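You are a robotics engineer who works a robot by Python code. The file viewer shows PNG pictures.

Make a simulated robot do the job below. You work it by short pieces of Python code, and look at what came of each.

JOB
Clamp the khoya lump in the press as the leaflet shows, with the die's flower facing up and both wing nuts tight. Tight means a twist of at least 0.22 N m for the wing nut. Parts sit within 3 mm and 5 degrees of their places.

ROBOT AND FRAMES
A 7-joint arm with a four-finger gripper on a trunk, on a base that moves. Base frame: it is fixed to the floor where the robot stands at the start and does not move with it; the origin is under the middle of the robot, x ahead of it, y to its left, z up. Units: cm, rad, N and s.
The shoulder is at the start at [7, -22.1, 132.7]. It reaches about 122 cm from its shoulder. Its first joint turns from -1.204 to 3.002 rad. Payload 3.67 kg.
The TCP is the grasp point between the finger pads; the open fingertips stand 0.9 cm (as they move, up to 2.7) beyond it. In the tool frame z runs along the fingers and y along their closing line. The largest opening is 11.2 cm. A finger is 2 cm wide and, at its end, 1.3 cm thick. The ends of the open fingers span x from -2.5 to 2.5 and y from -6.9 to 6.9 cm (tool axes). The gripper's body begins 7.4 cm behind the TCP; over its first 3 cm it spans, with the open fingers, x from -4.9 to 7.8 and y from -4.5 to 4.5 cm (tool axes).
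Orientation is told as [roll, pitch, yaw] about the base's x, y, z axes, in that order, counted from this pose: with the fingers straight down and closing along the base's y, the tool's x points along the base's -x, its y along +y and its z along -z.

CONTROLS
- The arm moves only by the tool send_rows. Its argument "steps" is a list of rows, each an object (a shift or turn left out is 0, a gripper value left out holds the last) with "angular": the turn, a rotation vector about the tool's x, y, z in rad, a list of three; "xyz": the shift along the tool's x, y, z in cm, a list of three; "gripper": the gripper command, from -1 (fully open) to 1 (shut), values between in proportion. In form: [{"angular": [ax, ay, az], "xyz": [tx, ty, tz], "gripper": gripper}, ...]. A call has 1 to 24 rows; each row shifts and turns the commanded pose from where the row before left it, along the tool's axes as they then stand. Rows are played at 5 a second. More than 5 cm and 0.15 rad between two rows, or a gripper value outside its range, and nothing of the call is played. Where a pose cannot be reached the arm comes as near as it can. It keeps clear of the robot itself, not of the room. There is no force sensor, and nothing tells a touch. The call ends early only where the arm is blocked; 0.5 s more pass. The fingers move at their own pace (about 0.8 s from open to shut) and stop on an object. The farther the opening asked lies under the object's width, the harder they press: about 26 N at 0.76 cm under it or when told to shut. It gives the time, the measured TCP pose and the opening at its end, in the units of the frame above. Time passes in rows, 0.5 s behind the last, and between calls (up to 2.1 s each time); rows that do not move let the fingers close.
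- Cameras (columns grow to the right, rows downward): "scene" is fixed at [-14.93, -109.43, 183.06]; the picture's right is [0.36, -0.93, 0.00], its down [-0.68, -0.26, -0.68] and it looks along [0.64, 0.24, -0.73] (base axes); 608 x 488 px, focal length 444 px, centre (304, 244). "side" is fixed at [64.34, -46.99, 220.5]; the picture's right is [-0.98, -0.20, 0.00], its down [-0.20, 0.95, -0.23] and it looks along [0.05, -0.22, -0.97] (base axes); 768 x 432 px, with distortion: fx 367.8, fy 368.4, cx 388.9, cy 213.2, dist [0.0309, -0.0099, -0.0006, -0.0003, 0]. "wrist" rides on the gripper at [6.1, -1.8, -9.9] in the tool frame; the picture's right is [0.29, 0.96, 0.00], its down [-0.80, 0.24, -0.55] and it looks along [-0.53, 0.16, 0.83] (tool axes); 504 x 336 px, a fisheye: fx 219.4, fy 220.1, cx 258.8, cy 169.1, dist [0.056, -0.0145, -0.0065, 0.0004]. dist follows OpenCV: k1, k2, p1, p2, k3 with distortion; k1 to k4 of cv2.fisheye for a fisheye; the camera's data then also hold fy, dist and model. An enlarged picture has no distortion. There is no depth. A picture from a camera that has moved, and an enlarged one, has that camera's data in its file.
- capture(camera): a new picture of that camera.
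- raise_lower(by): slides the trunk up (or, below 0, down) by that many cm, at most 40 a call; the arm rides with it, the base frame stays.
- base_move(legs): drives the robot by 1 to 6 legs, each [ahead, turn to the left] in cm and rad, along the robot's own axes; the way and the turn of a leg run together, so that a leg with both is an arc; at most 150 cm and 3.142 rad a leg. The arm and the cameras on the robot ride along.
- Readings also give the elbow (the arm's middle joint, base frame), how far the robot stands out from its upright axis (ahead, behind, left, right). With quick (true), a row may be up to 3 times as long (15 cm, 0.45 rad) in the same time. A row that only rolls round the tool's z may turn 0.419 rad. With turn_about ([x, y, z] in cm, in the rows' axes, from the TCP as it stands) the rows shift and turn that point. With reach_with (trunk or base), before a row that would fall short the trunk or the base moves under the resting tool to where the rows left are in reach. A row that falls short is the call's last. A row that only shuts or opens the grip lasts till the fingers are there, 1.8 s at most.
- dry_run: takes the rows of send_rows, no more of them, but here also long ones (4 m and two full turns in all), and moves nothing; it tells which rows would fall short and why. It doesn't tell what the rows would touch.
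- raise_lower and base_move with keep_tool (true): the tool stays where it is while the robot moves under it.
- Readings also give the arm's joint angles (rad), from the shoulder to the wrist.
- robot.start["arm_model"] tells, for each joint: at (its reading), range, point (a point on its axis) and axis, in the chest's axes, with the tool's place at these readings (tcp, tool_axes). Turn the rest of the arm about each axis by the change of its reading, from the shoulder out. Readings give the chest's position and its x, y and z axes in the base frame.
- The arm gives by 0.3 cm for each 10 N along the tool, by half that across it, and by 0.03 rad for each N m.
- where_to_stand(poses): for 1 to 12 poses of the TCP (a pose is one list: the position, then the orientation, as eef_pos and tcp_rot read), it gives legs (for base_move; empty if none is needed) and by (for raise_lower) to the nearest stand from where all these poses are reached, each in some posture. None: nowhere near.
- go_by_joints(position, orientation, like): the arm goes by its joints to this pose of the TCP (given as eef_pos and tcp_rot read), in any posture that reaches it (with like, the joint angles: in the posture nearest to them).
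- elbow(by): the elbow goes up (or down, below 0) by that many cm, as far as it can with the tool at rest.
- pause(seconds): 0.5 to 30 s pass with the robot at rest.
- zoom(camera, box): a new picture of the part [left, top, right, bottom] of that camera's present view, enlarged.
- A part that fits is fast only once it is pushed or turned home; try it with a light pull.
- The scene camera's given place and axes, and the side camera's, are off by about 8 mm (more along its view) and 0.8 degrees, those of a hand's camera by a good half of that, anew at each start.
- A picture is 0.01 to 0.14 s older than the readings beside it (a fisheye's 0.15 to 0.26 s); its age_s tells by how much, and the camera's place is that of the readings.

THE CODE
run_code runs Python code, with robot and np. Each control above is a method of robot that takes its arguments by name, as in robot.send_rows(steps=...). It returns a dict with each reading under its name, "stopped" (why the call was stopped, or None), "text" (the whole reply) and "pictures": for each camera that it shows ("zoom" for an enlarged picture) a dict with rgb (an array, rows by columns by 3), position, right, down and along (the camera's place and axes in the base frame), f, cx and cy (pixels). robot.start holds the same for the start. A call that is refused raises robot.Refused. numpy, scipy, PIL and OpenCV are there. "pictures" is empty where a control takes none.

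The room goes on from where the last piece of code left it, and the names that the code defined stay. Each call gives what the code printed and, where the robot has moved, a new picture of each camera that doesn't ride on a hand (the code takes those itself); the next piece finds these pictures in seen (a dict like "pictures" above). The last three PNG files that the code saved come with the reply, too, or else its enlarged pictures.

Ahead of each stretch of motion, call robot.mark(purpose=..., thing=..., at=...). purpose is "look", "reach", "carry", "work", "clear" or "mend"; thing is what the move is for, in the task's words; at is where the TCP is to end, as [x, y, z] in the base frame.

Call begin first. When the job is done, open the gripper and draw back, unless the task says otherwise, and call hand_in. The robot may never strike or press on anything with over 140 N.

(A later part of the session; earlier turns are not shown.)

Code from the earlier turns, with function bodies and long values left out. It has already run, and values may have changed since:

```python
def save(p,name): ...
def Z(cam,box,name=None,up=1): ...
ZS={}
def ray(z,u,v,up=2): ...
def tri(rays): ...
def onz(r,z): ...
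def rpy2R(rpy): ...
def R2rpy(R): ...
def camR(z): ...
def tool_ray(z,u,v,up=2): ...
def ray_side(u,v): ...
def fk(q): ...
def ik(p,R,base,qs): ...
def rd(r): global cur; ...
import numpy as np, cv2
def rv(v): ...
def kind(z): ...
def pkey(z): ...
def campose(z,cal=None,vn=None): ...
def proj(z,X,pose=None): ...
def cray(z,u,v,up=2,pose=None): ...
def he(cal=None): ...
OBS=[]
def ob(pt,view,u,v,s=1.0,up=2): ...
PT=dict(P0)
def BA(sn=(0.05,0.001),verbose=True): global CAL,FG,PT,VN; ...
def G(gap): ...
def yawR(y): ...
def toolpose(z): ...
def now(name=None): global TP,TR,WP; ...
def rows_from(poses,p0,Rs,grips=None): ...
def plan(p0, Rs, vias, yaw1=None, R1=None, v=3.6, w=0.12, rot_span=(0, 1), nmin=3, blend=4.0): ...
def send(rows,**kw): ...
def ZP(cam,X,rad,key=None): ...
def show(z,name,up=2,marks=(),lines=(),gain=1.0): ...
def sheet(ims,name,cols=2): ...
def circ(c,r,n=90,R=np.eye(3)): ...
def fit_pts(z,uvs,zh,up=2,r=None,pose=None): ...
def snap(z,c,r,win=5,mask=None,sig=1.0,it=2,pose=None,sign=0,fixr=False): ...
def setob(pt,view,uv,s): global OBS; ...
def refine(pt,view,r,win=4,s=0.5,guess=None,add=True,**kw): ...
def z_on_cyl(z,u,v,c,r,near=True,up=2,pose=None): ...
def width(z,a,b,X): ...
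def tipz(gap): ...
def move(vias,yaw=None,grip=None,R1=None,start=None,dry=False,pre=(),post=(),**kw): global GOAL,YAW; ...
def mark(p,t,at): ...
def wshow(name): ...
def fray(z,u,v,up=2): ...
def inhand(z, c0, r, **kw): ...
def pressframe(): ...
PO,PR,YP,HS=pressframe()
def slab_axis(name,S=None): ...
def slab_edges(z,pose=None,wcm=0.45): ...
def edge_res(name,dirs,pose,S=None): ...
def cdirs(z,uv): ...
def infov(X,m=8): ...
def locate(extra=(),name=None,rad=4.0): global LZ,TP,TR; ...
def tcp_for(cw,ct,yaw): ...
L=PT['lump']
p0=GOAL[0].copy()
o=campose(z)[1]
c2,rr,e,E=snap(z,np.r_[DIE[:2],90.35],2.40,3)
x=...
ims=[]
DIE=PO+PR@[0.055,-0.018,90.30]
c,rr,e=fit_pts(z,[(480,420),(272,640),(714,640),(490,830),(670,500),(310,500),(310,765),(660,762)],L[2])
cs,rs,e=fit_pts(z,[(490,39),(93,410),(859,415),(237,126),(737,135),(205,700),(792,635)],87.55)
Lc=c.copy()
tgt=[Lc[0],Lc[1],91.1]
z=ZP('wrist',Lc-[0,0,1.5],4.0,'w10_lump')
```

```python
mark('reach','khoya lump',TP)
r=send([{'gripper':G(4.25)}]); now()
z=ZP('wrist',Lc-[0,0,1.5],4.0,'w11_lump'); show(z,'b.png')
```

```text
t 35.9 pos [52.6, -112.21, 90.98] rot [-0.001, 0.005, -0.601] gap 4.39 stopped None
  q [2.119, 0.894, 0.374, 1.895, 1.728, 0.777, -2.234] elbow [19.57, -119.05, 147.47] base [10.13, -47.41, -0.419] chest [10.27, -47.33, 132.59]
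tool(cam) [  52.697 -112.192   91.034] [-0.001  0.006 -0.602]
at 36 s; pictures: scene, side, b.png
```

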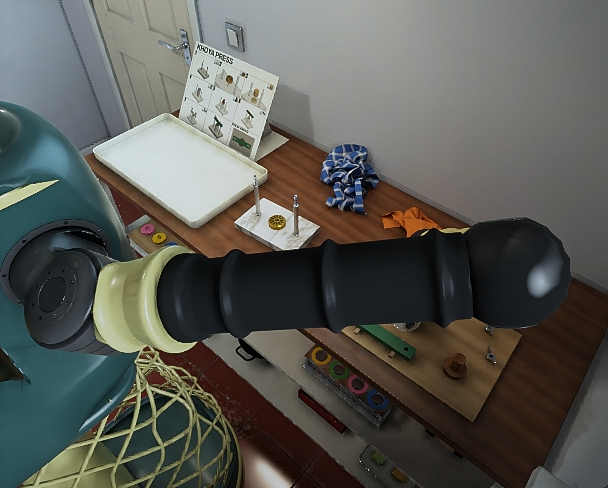

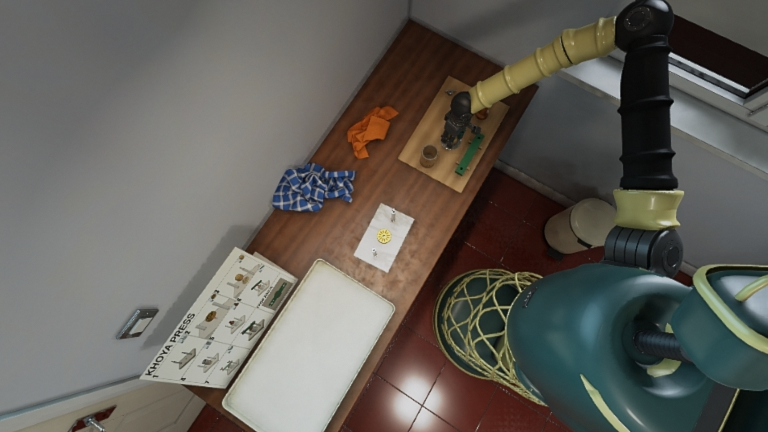

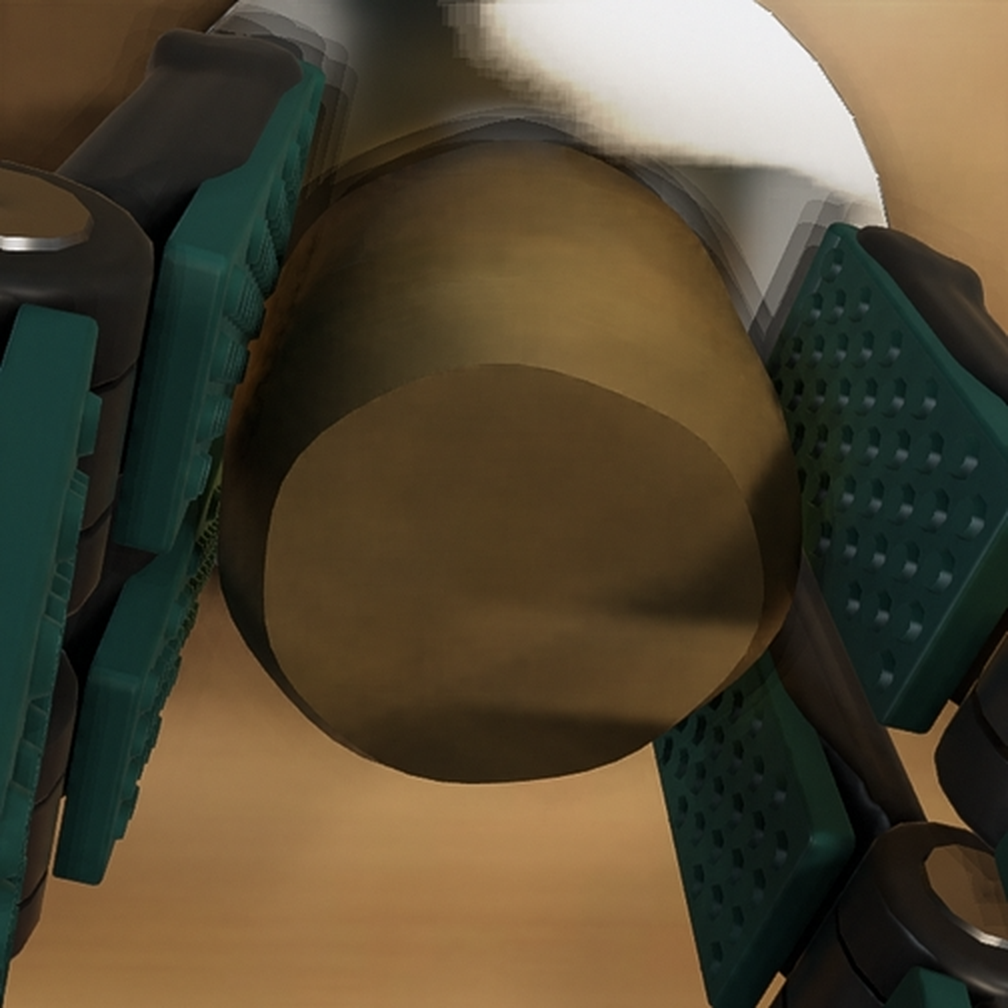

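```python
tgt=[DIE[0],DIE[1],94.95]
mark('carry','khoya lump',tgt)
r=move([[TP[0],TP[1],104],[67.3,-81,111],[DIE[0],DIE[1],111],tgt],yaw=YP,v=4.5,blend=5.5,rot_span=(0.1,0.7),pre=[{'gripper':G(3.93)}])
locate(); wshow('a.png')
z=ZP('wrist',TP+[0,0,-1],4.0,'w12_lump'); show(z,'b.png')
z=ZP('scene',DIE+[0,0,1.5],6,'sc_lump'); show(z,'c.png',lines=[proj(z,circ(DIE,2.41))])
```

```text
t 40.7 pos [70.75, -69.34, 94.81] rot [-0.004, 0.003, -0.275] gap 4.39 stopped None
  q [1.998, 0.147, 0.716, 1.876, 1.873, 0.742, -1.883] elbow [49.73, -94.77, 151.78] base [10.13, -47.41, -0.419] chest [10.31, -47.29, 132.65]
tool(cam) [ 71.005 -69.296  94.764] [-0.001  0.002 -0.277]
  err [ 0.255  0.187 -0.186] [-0.001  0.003 -0.005] rows 21
locate {'f': (108, 0.002), 'b': (75, -0.005), 'a': (49, -0.006), 'k': (13, 0.002)} corr [-0.077 -0.14   0.382] [-0.276  0.482 -0.479]
  TP [ 70.923 -69.441  95.143] rpy [-0.002  0.003 -0.278] in press [ 0.21   0.068 95.143]
at 41 s; pictures: scene, side, a.png, b.png, c.png
```

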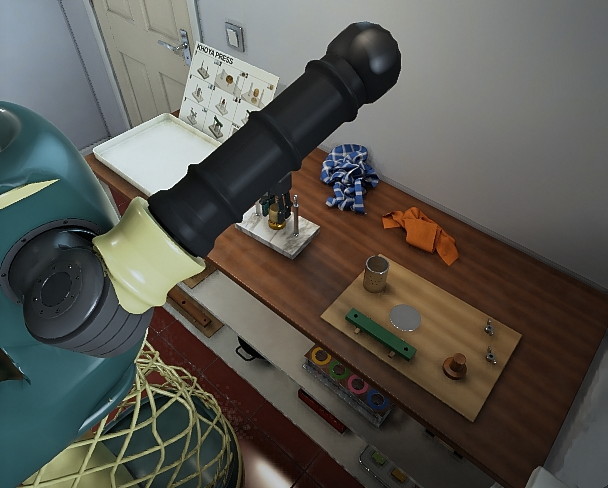

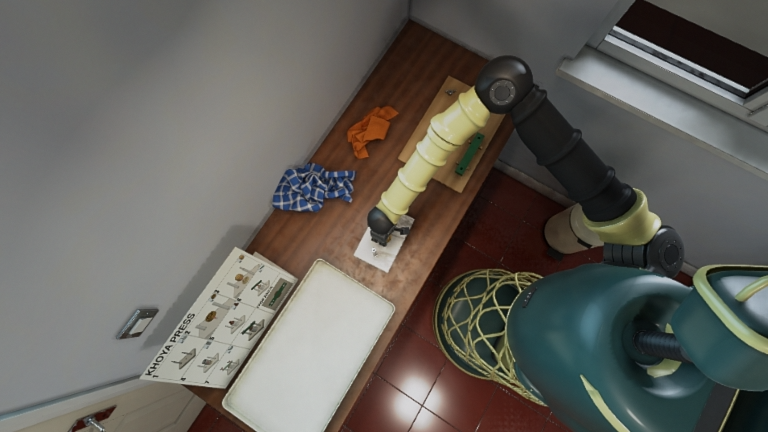

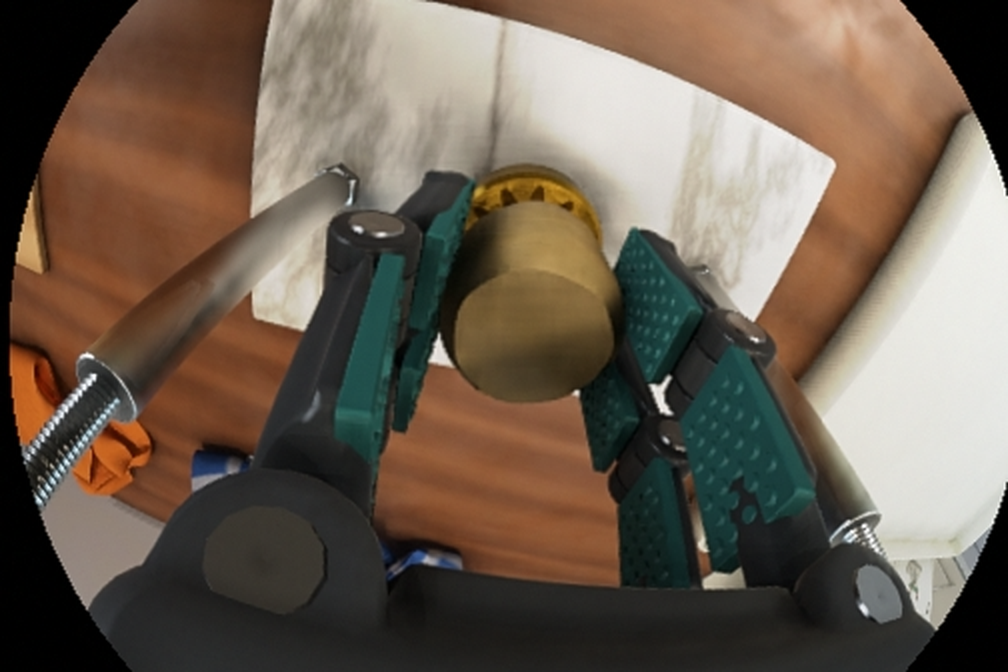

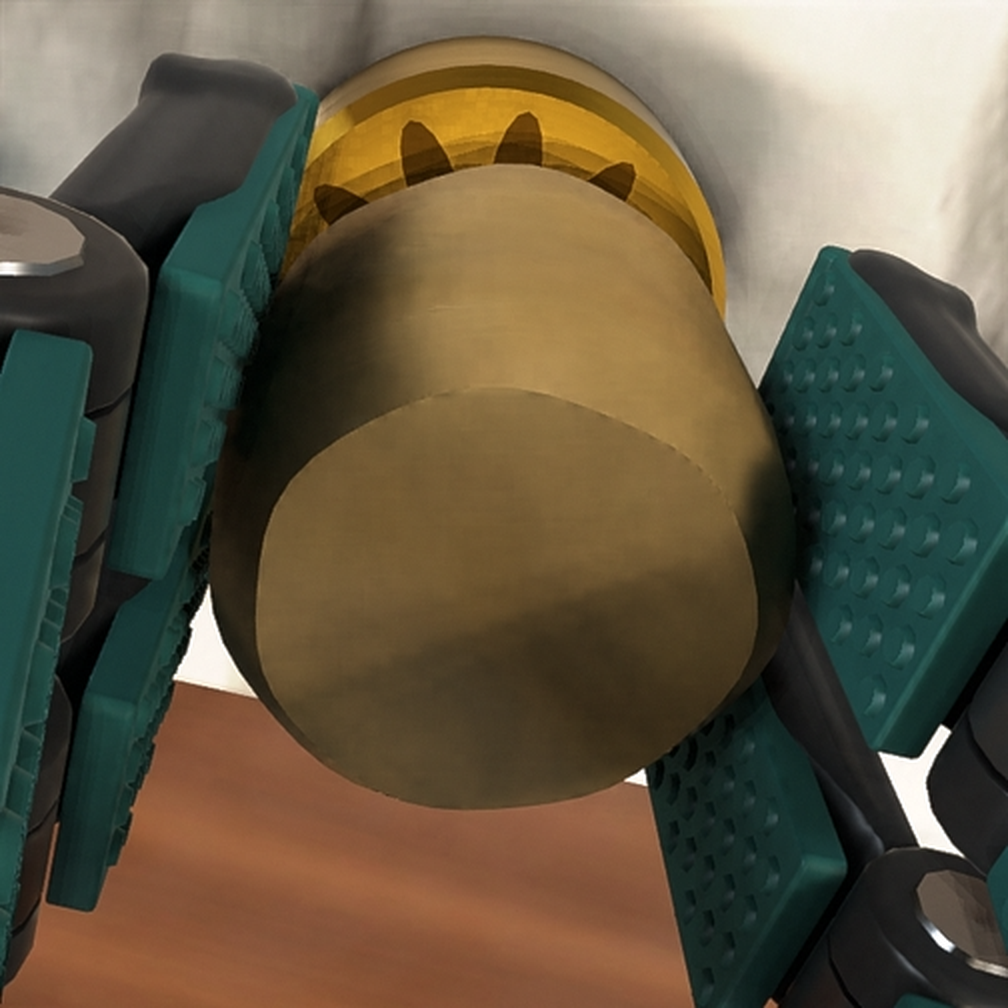

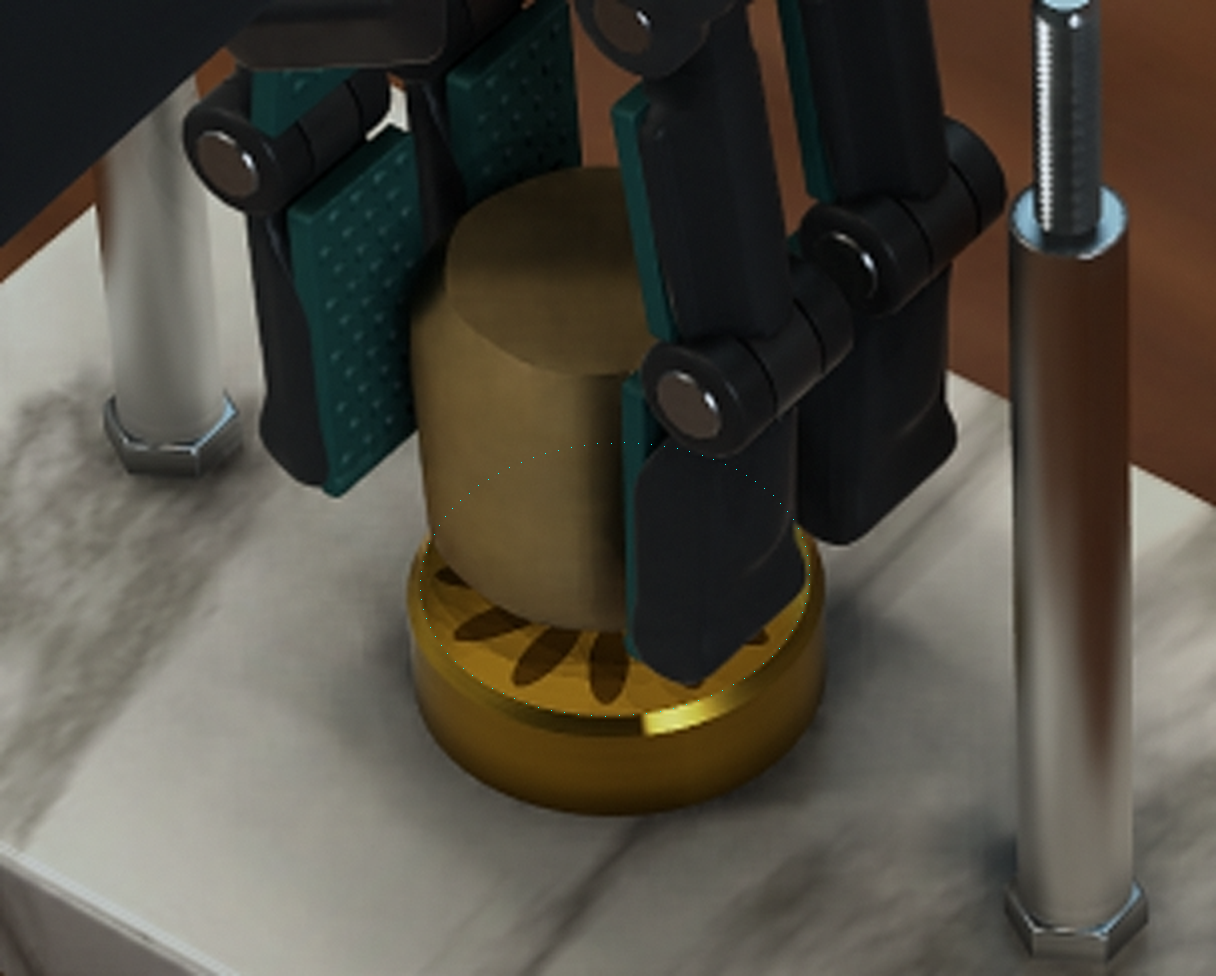

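```python
now(); print(WP['age_s']); locate()
z=ZP('scene',DIE+[0,0,1.5],6,'sc_lump2'); print(z['age_s'], np.abs(z['rgb'].astype(int)-ZS['sc_lump']['rgb']).mean())
H=he()
z=ZS['w12_lump']
c,rr,e=fit_pts(z,[(490,388),(257,620),(757,620),(480,806),(700,470),(300,470),(310,752),(670,748)],-0.62,pose=H); print('lump top in tool',c,rr,e)
zz=ZP('wrist',DIE,3.5); 
c2,rr,e,E=snap(zz,DIE,2.42,8,mask=lambda u,v:v<330 and u>380); print(PR.T@(c2-PO),rr,e); show(zz,'a.png',lines=[proj(zz,circ(DIE,2.42))])
tips=np.array([[x,y,2.64] for x in(2.48,.5,-.5,-2.48) for y in(2.195,-2.195)])@TR.T+TP
show(z:=ZS['sc_lump2'],'b.png',marks=proj(z,tips),lines=[proj(z,circ(TP+TR@c,1.86))])
```

```text
tool(cam) [ 71.005 -69.296  94.764] [-0.001  0.002 -0.277]
0.211
locate {'f': (108, 0.002), 'b': (75, -0.005), 'a': (49, -0.006), 'k': (13, 0.002)} corr [-0.077 -0.14   0.382] [-0.276  0.481 -0.479]
  TP [ 70.923 -69.441  95.143] rpy [-0.002  0.003 -0.278] in press [ 0.21   0.068 95.143]
0.126 0.7983354903652574
lump top in tool [ 0.067 -0.043 -0.62 ] 1.8277411297350805 0.04457869886469805
[ 0.087 -0.002 90.3  ] 2.4189307512317724 0.0013068756177981825
at 41 s; pictures: a.png, b.png
```

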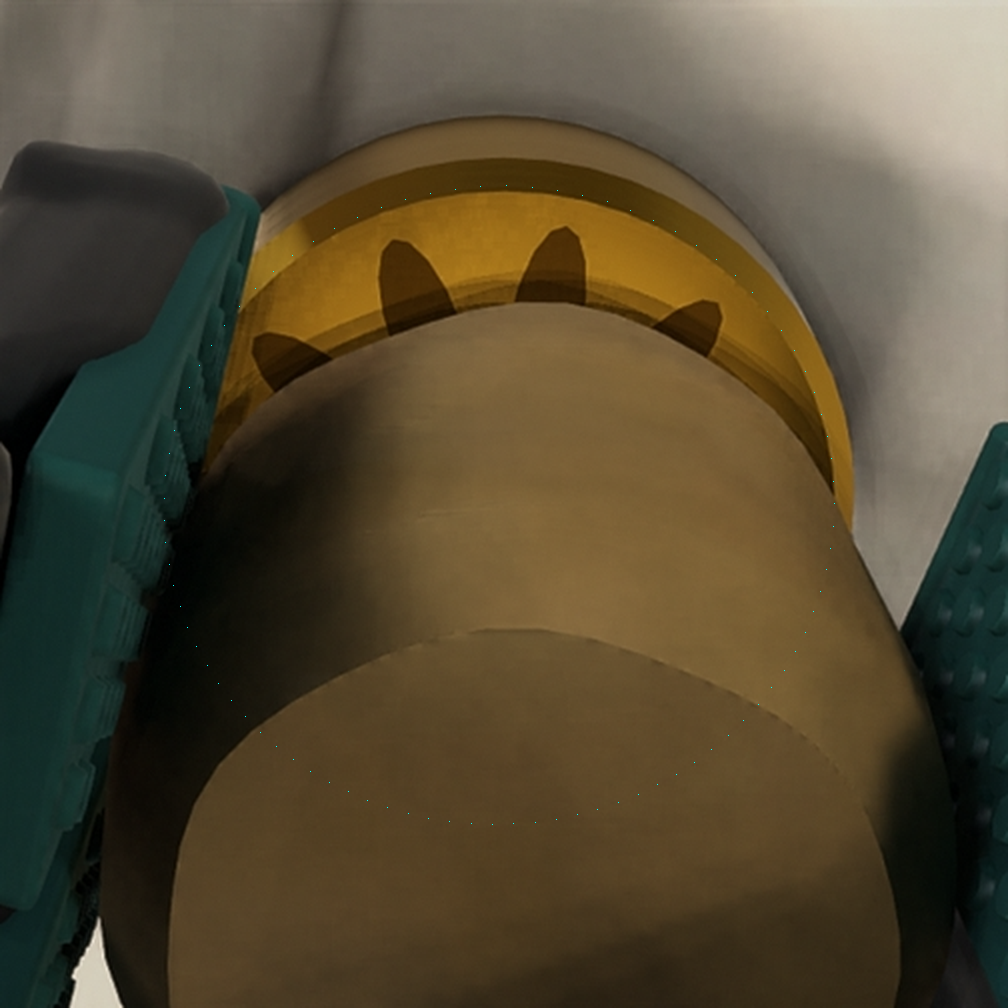

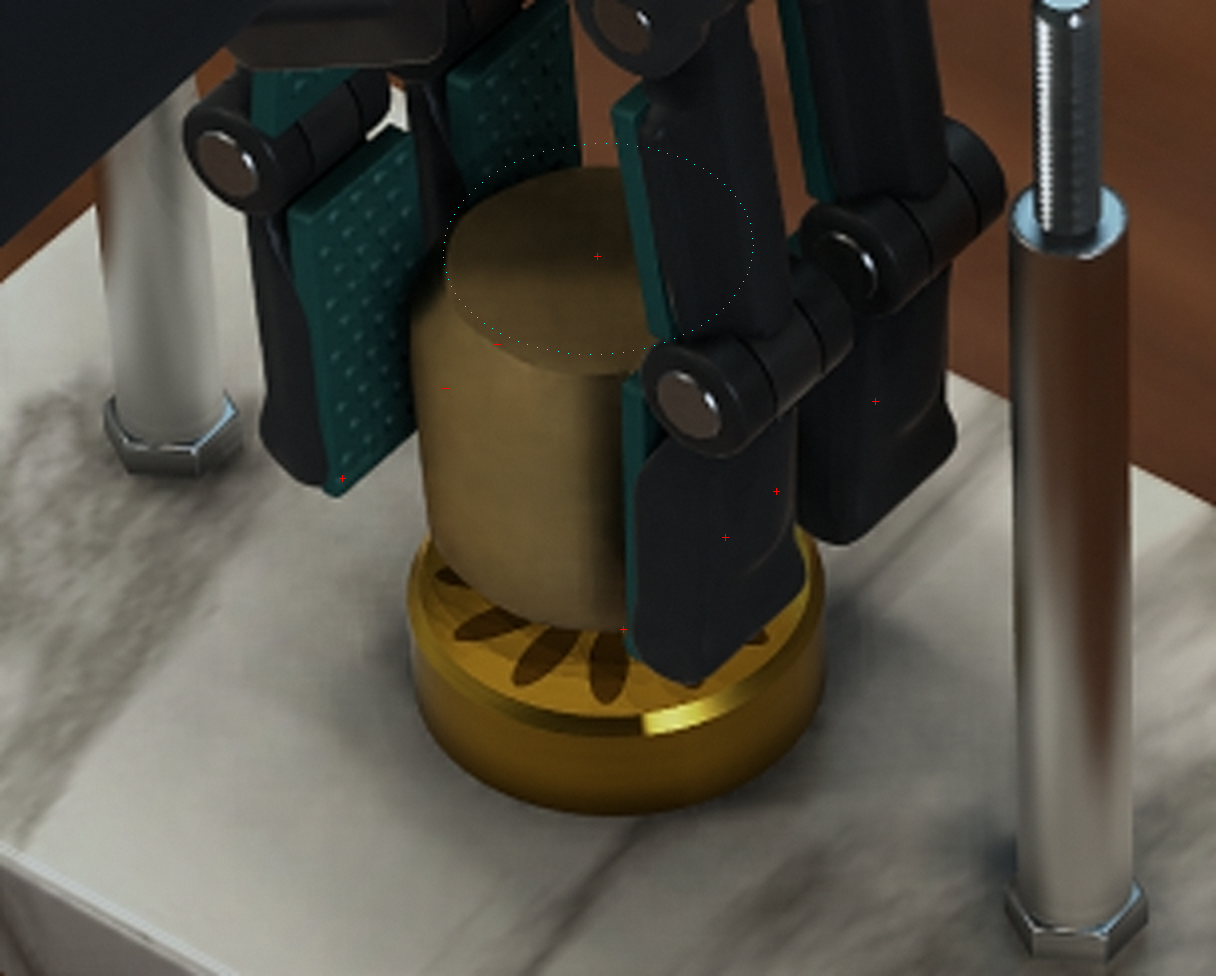

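```python
r=rd(robot.pause(seconds=0.5)); now(); locate()
print('eef in press',PR.T@(np.array(r['eef_pos'])-PO))
z=ZP('scene',DIE+[0,0,1.5],6,'sc_lump2')
tips=np.array([[x,y,2.64] for x in(2.48,.5,-.5,-2.48) for y in(2.195,-2.195)])@TR.T+TP
show(z,'b.png',marks=proj(z,tips),lines=[proj(z,circ(TP+TR@c,1.86))])
zz=ZP('wrist',DIE,3.5); 
c2,rr,e,E=snap(zz,DIE,2.42,8,mask=lambda u,v:v<330 and u>380,fixr=True); print(PR.T@(c2-PO),rr,e)
_move=move
def move(*a,**k):
    k.setdefault('post',[{'xyz':[0,0,0]}]*2); return _move(*a,**k)
```

```text
t 41.2 pos [70.75, -69.37, 94.86] rot [-0.004, 0.003, -0.275] gap 4.39 stopped None
  q [2.0, 0.148, 0.716, 1.876, 1.873, 0.742, -1.885] elbow [49.66, -94.8, 151.55] base [10.13, -47.41, -0.419] chest [10.31, -47.29, 132.65]
tool(cam) [ 71.007 -69.325  94.805] [-0.002  0.002 -0.277]
locate {'f': (107, 0.0), 'b': (73, -0.001), 'a': (49, -0.003), 'k': (13, 0.002)} corr [-0.143 -0.1    0.066] [-0.622  1.04  -1.224]
  TP [ 70.853 -69.439  94.864] rpy [-0.003  0.003 -0.278] in press [ 0.143  0.051 94.864]
eef in press [ 0.025  0.09  94.86 ]
[ 0.095  0.    90.3  ] 2.42 0.0014483364026679232
at 41 s; pictures: scene, side, b.png
```

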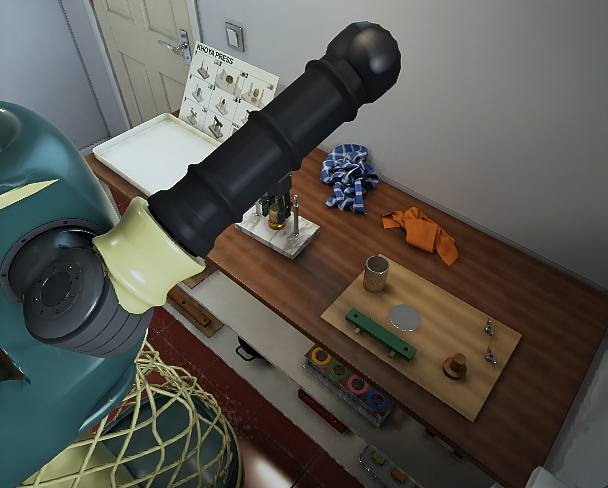

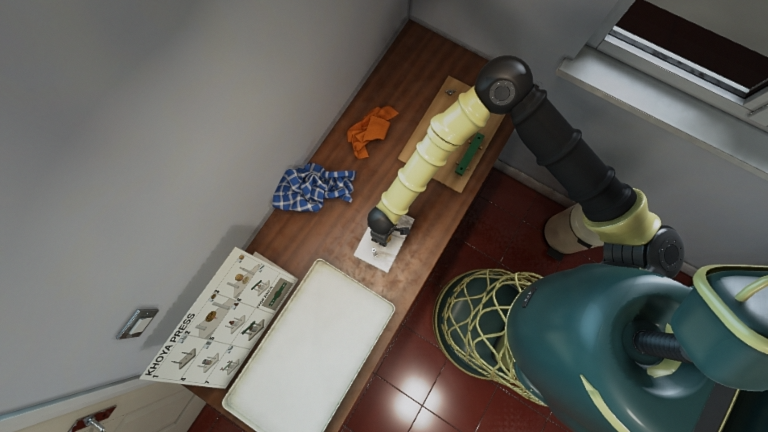

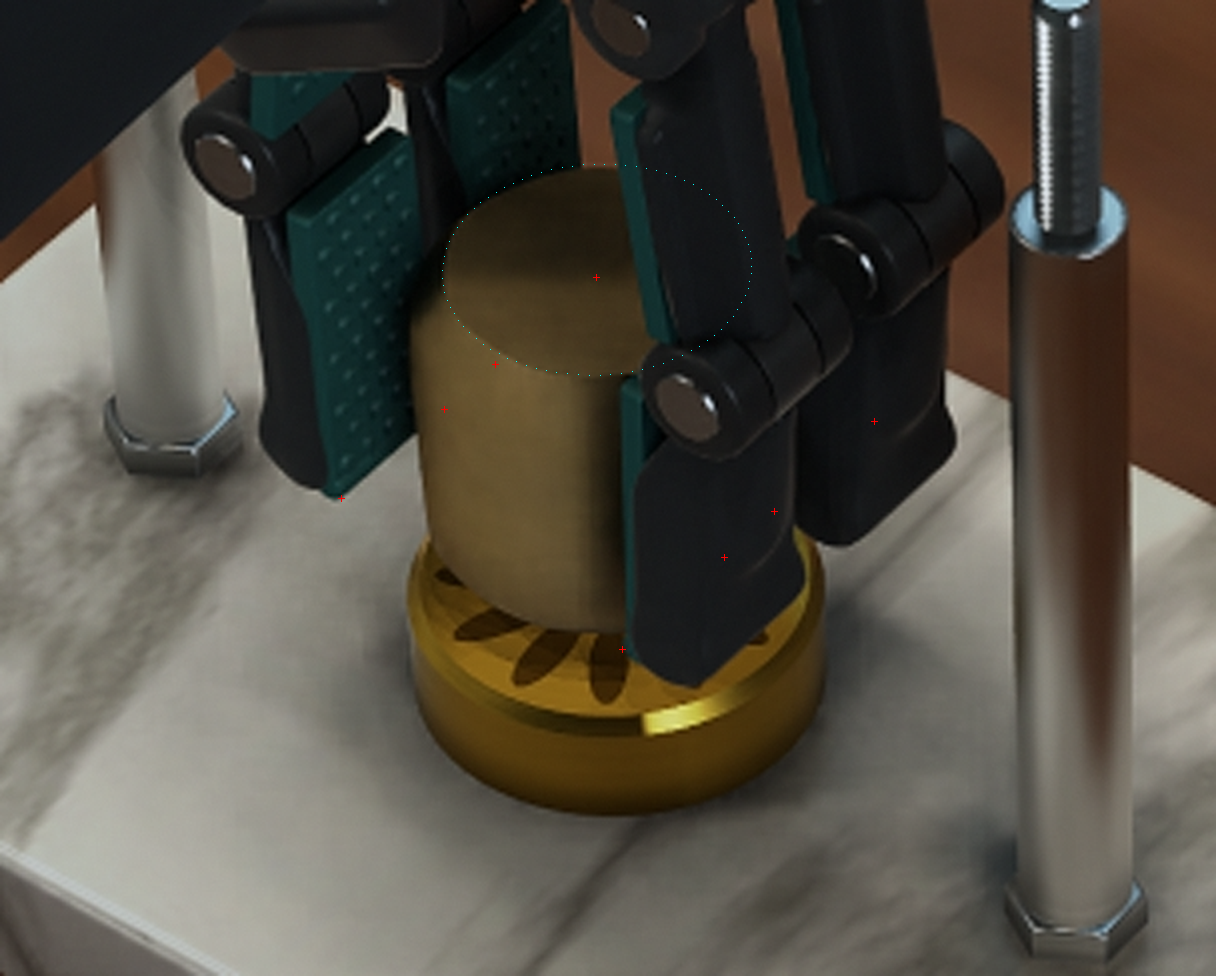

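```python
t=PO+PR@[0.06,0.0,94.05]
mark('carry','khoya lump',t)
r=move([[t[0],t[1],94.5],t],yaw=YP,v=0.4,blend=0.1)
locate()
z=ZP('scene',DIE+[0,0,1.5],6); show(z,'b.png',lines=[proj(z,circ(DIE,2.41))],gain=1.3)
z=ZP('wrist',TP+[0,0,-1],4.0,'w13_lump'); show(z,'a.png')
```

```text
t 42.5 pos [70.8, -69.31, 94.02] rot [0.001, -0.003, -0.267] gap 4.39 stopped None
  q [1.993, 0.145, 0.709, 1.878, 1.852, 0.726, -1.878] elbow [49.9, -94.97, 150.9] base [10.13, -47.41, -0.419] chest [10.29, -47.3, 132.65]
tool(cam) [ 70.811 -69.485  94.054] [ 0.002 -0.005 -0.269]
  err [ 0.051 -0.019  0.004] [ 0.001 -0.005  0.004] rows 6
locate {'f': (108, 0.002), 'b': (74, -0.002), 'a': (49, -0.006), 'k': (20, 0.003)} corr [-0.04   0.037  0.108] [ 0.636  0.249 -0.256]
  TP [ 70.769 -69.444  94.16 ] rpy [ 0.003 -0.004 -0.269] in press [ 0.062  0.024 94.16 ]
at 43 s; pictures: scene, side, b.png, a.png
```

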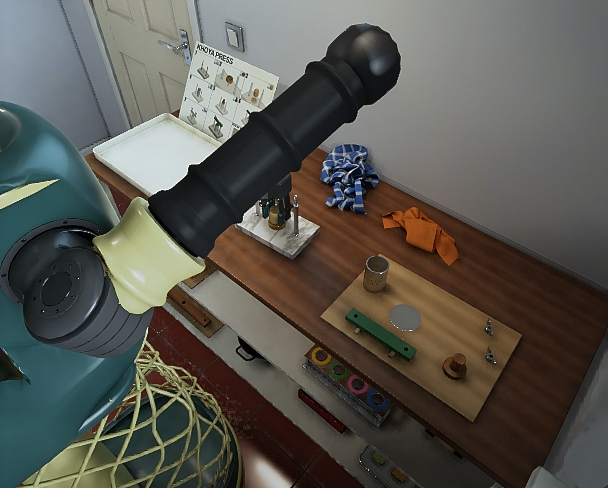

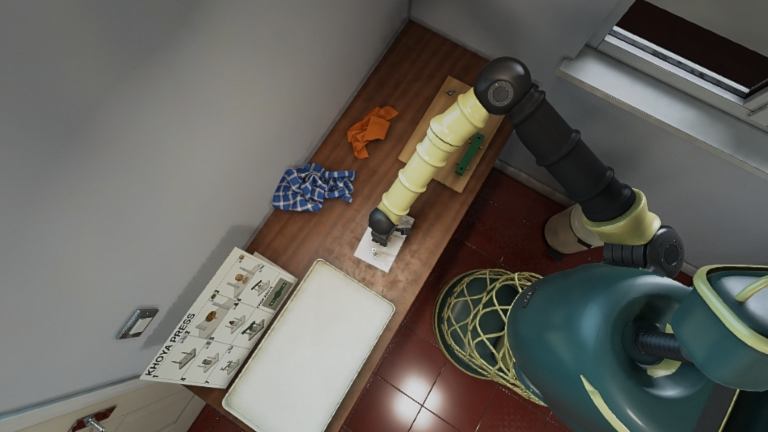

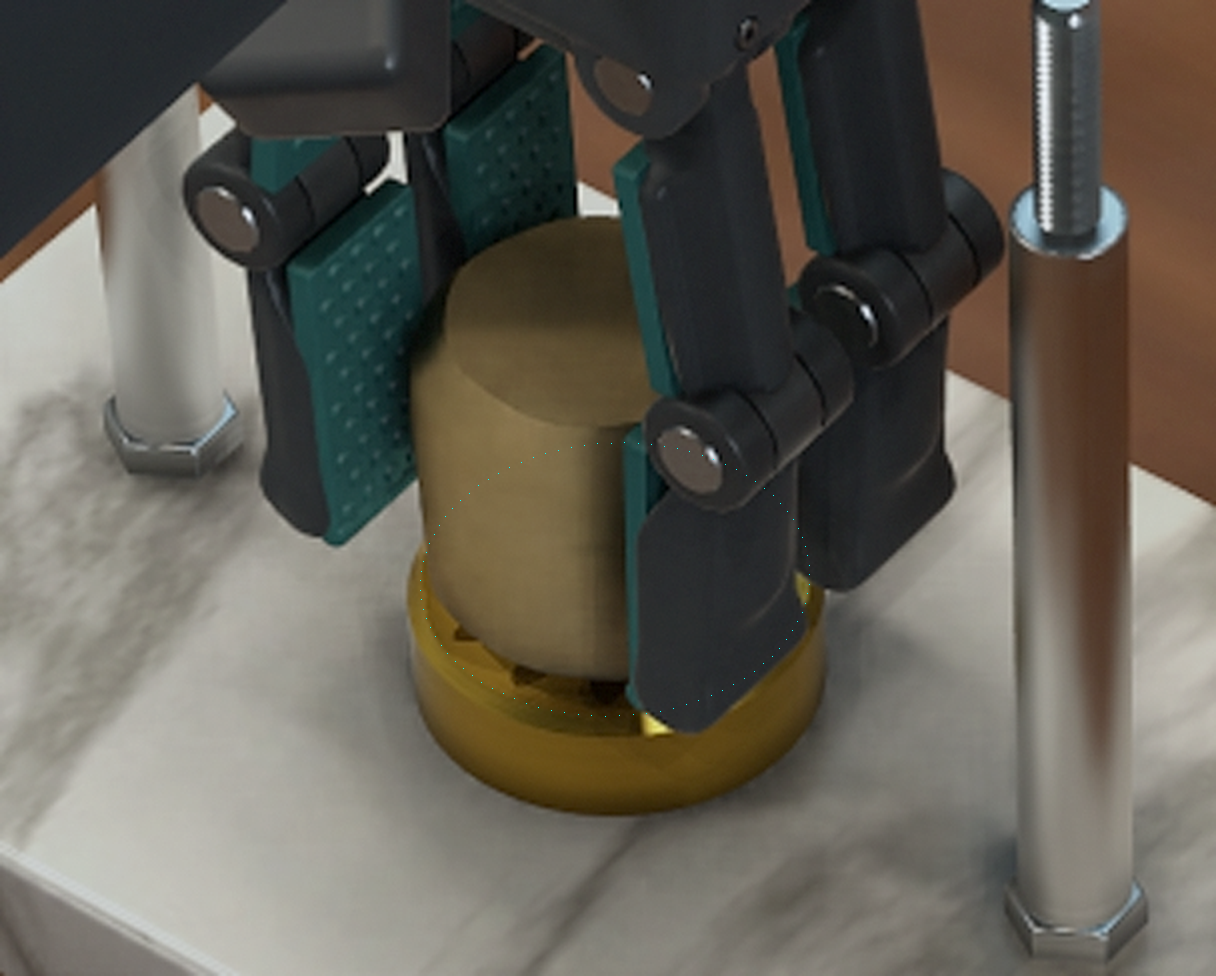

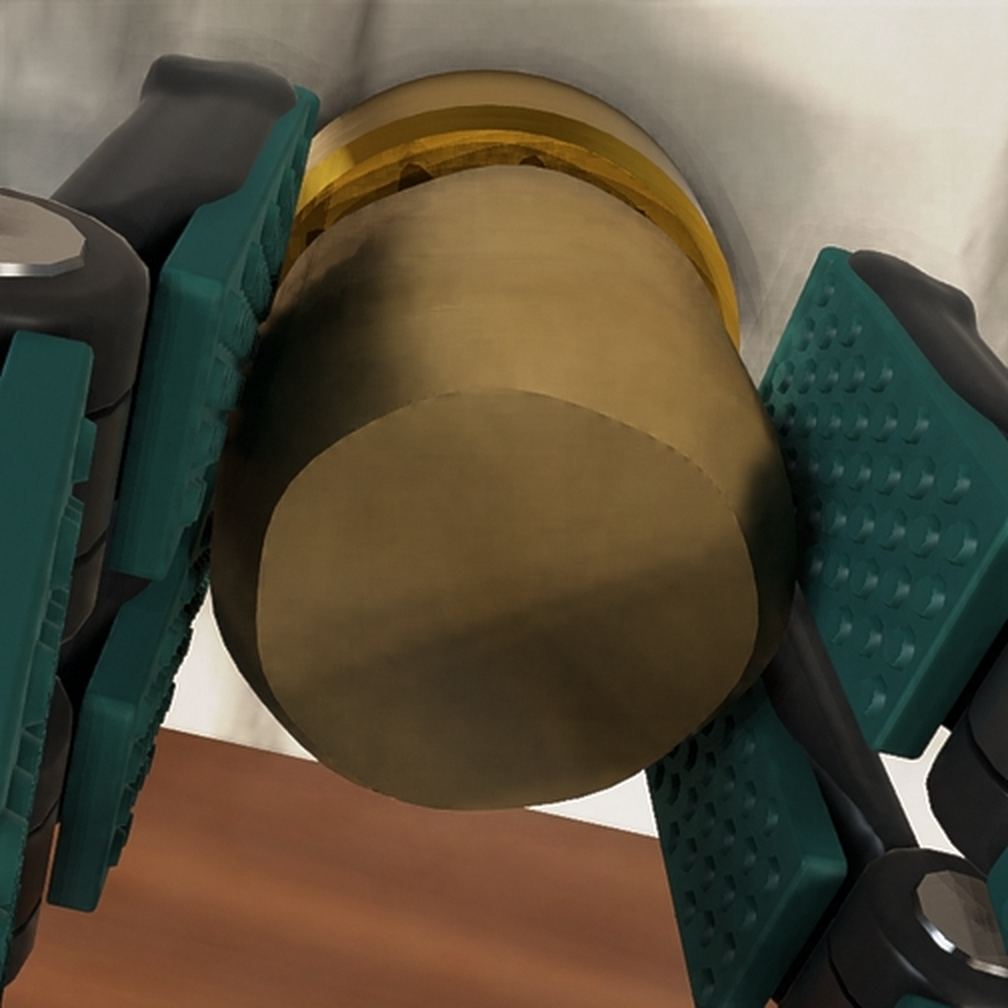

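```python
p0=GOAL[0].copy()
mark('clear','khoya lump',[p0[0],p0[1],108])
r=move([[p0[0],p0[1],108]],start=GOAL,pre=[{'gripper':G(5.8)}],v=4.5,post=[{'xyz':[0,0,0]}])
locate()
z=ZP('wrist',DIE+[0,0,2],3.6,'w14_lump'); show(z,'a.png',lines=[proj(z,circ(DIE,2.42)),proj(z,circ(DIE+[0,0,4.5],1.84))])
z=ZP('scene',DIE+[0,0,1.5],6,'sc_lump3'); show(z,'b.png',lines=[proj(z,circ(DIE,2.42)),proj(z,circ(DIE+[0,0,4.5],1.84))],gain=1.3)
wshow('c.png')
```

```text
t 45.3 pos [70.69, -69.17, 108.14] rot [0.003, -0.003, -0.267] gap 5.78 stopped None
  q [2.157, 0.237, 0.831, 1.93, 2.018, 0.892, -1.979] elbow [43.95, -96.87, 158.93] base [10.13, -47.41, -0.419] chest [10.27, -47.41, 132.77]
tool(cam) [ 70.797 -69.173 108.138] [ 0.003 -0.005 -0.267]
  err [0.037 0.293 0.138] [ 0.001 -0.006  0.005] rows 8
locate {'f': (112, 0.007), 'b': (60, -0.004), 'a': (44, -0.004), 'k': (72, 0.007)} corr [-0.036 -0.124 -0.029] [-1.634  1.852 -1.648]
  TP [ 70.744 -69.323 108.097] rpy [ 0.001 -0.004 -0.269] in press [  0.006   0.133 108.097]
at 45 s; pictures: scene, side, a.png, b.png, c.png
```

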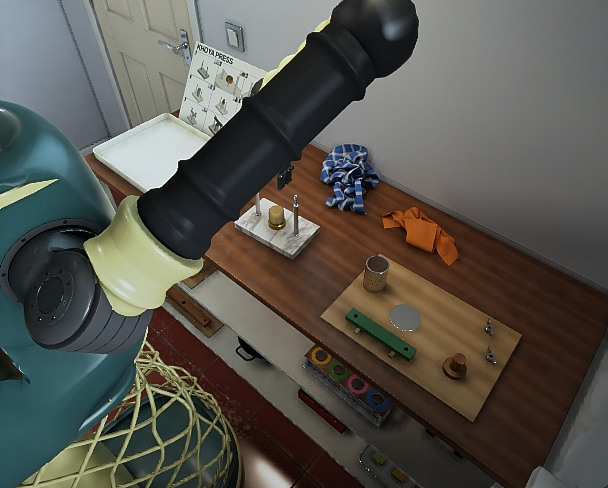

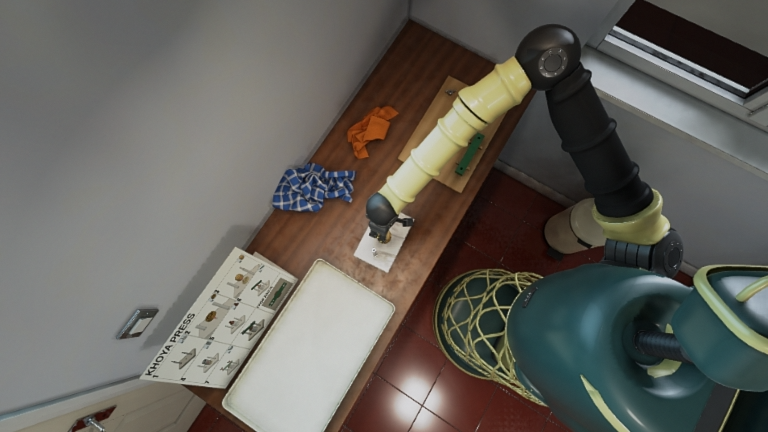

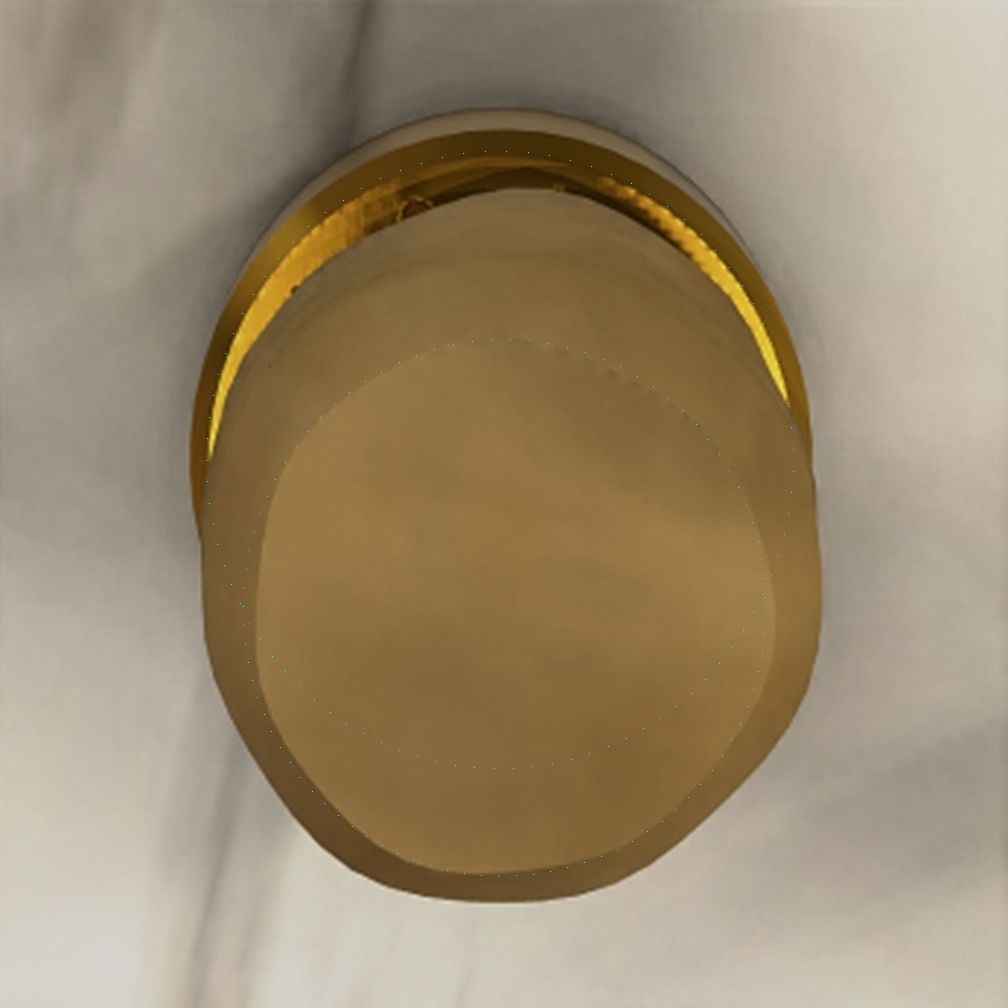

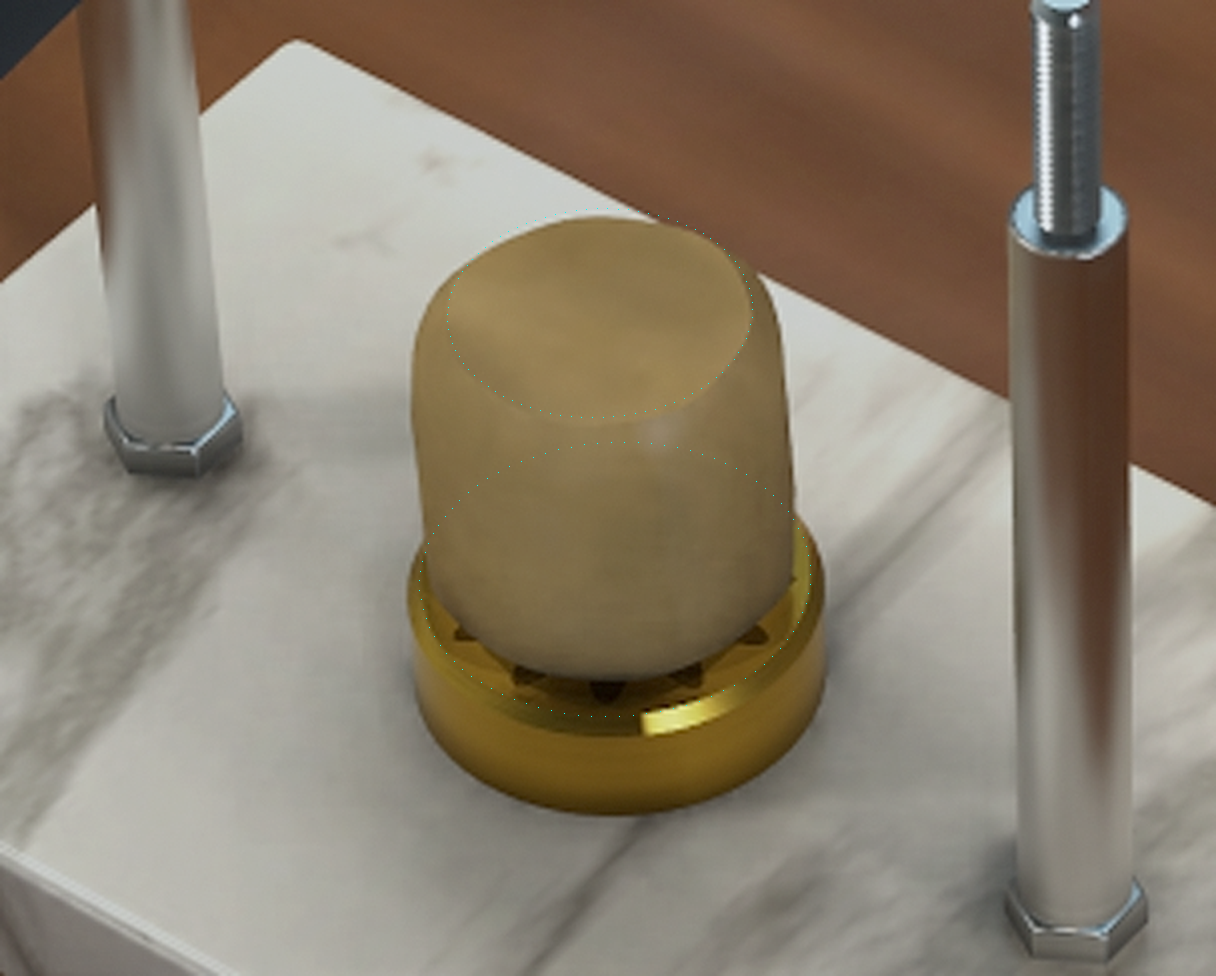

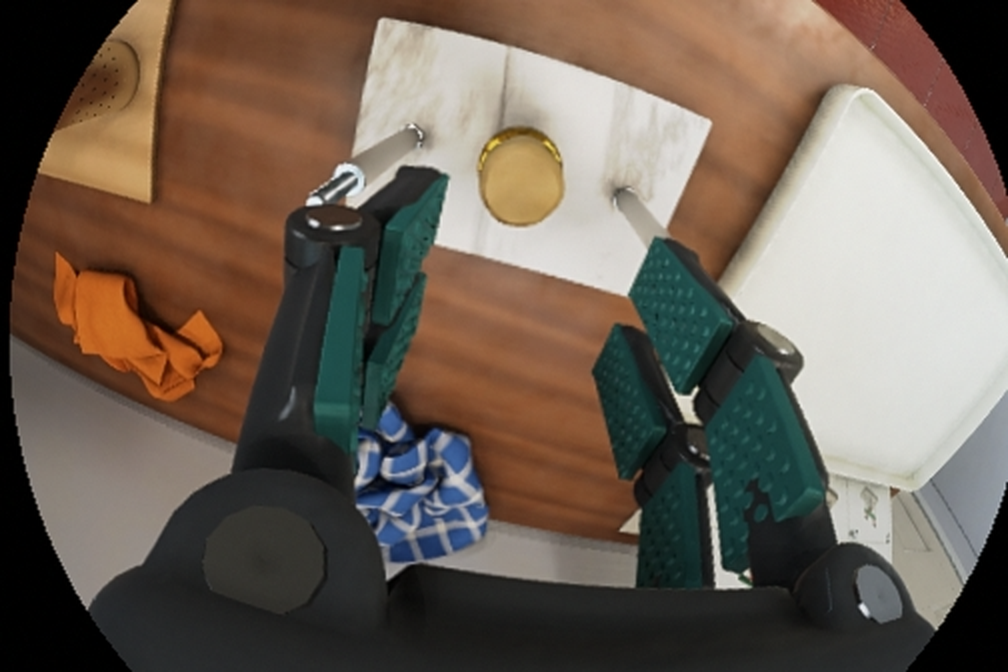

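```python
S=PT['sleeve']
tgt=[S[0],S[1],99.0]; mark('reach','sleeve',tgt)
r=move([[66.5,-80,109.5],[S[0]+0.5,S[1]+1.5,105],tgt],yaw=-0.4,grip=lambda t:G(5.8) if t<0.25 else G(8.2),v=4.5,blend=6,rot_span=(0.15,0.85),post=[{'xyz':[0,0,0]}])
wshow('a.png')
z=ZP('wrist',S,3.8,'w15_sl'); c,rr,e,E=snap(z,S,2.665,14,sign=1,it=3); o=campose(z)[1]; Sc=o+(c-o)*2.665/rr; print(c,rr,e,Sc,'tool',TR.T@(Sc-TP)); show(z,'b.png',lines=[E])
```

```text
t 48.3 pos [60.17, -102.21, 99.08] rot [-0.003, 0.003, -0.396] gap 8.25 stopped None
  q [2.166, 0.731, 0.501, 1.946, 1.824, 0.852, -2.286] elbow [25.92, -114.86, 152.4] base [10.13, -47.41, -0.419] chest [10.34, -47.36, 132.52]
tool(cam) [  60.342 -102.394   99.103] [-0.003  0.002 -0.398]
  err [ 0.103 -0.303  0.103] [-0.002  0.003  0.002] rows 13
[  60.257 -102.121   95.598] 2.81580311285478 0.03518667271597923 [  59.958 -102.121   96.263] tool [0.455 0.112 2.841]
at 48 s; pictures: scene, side, a.png, b.png
```

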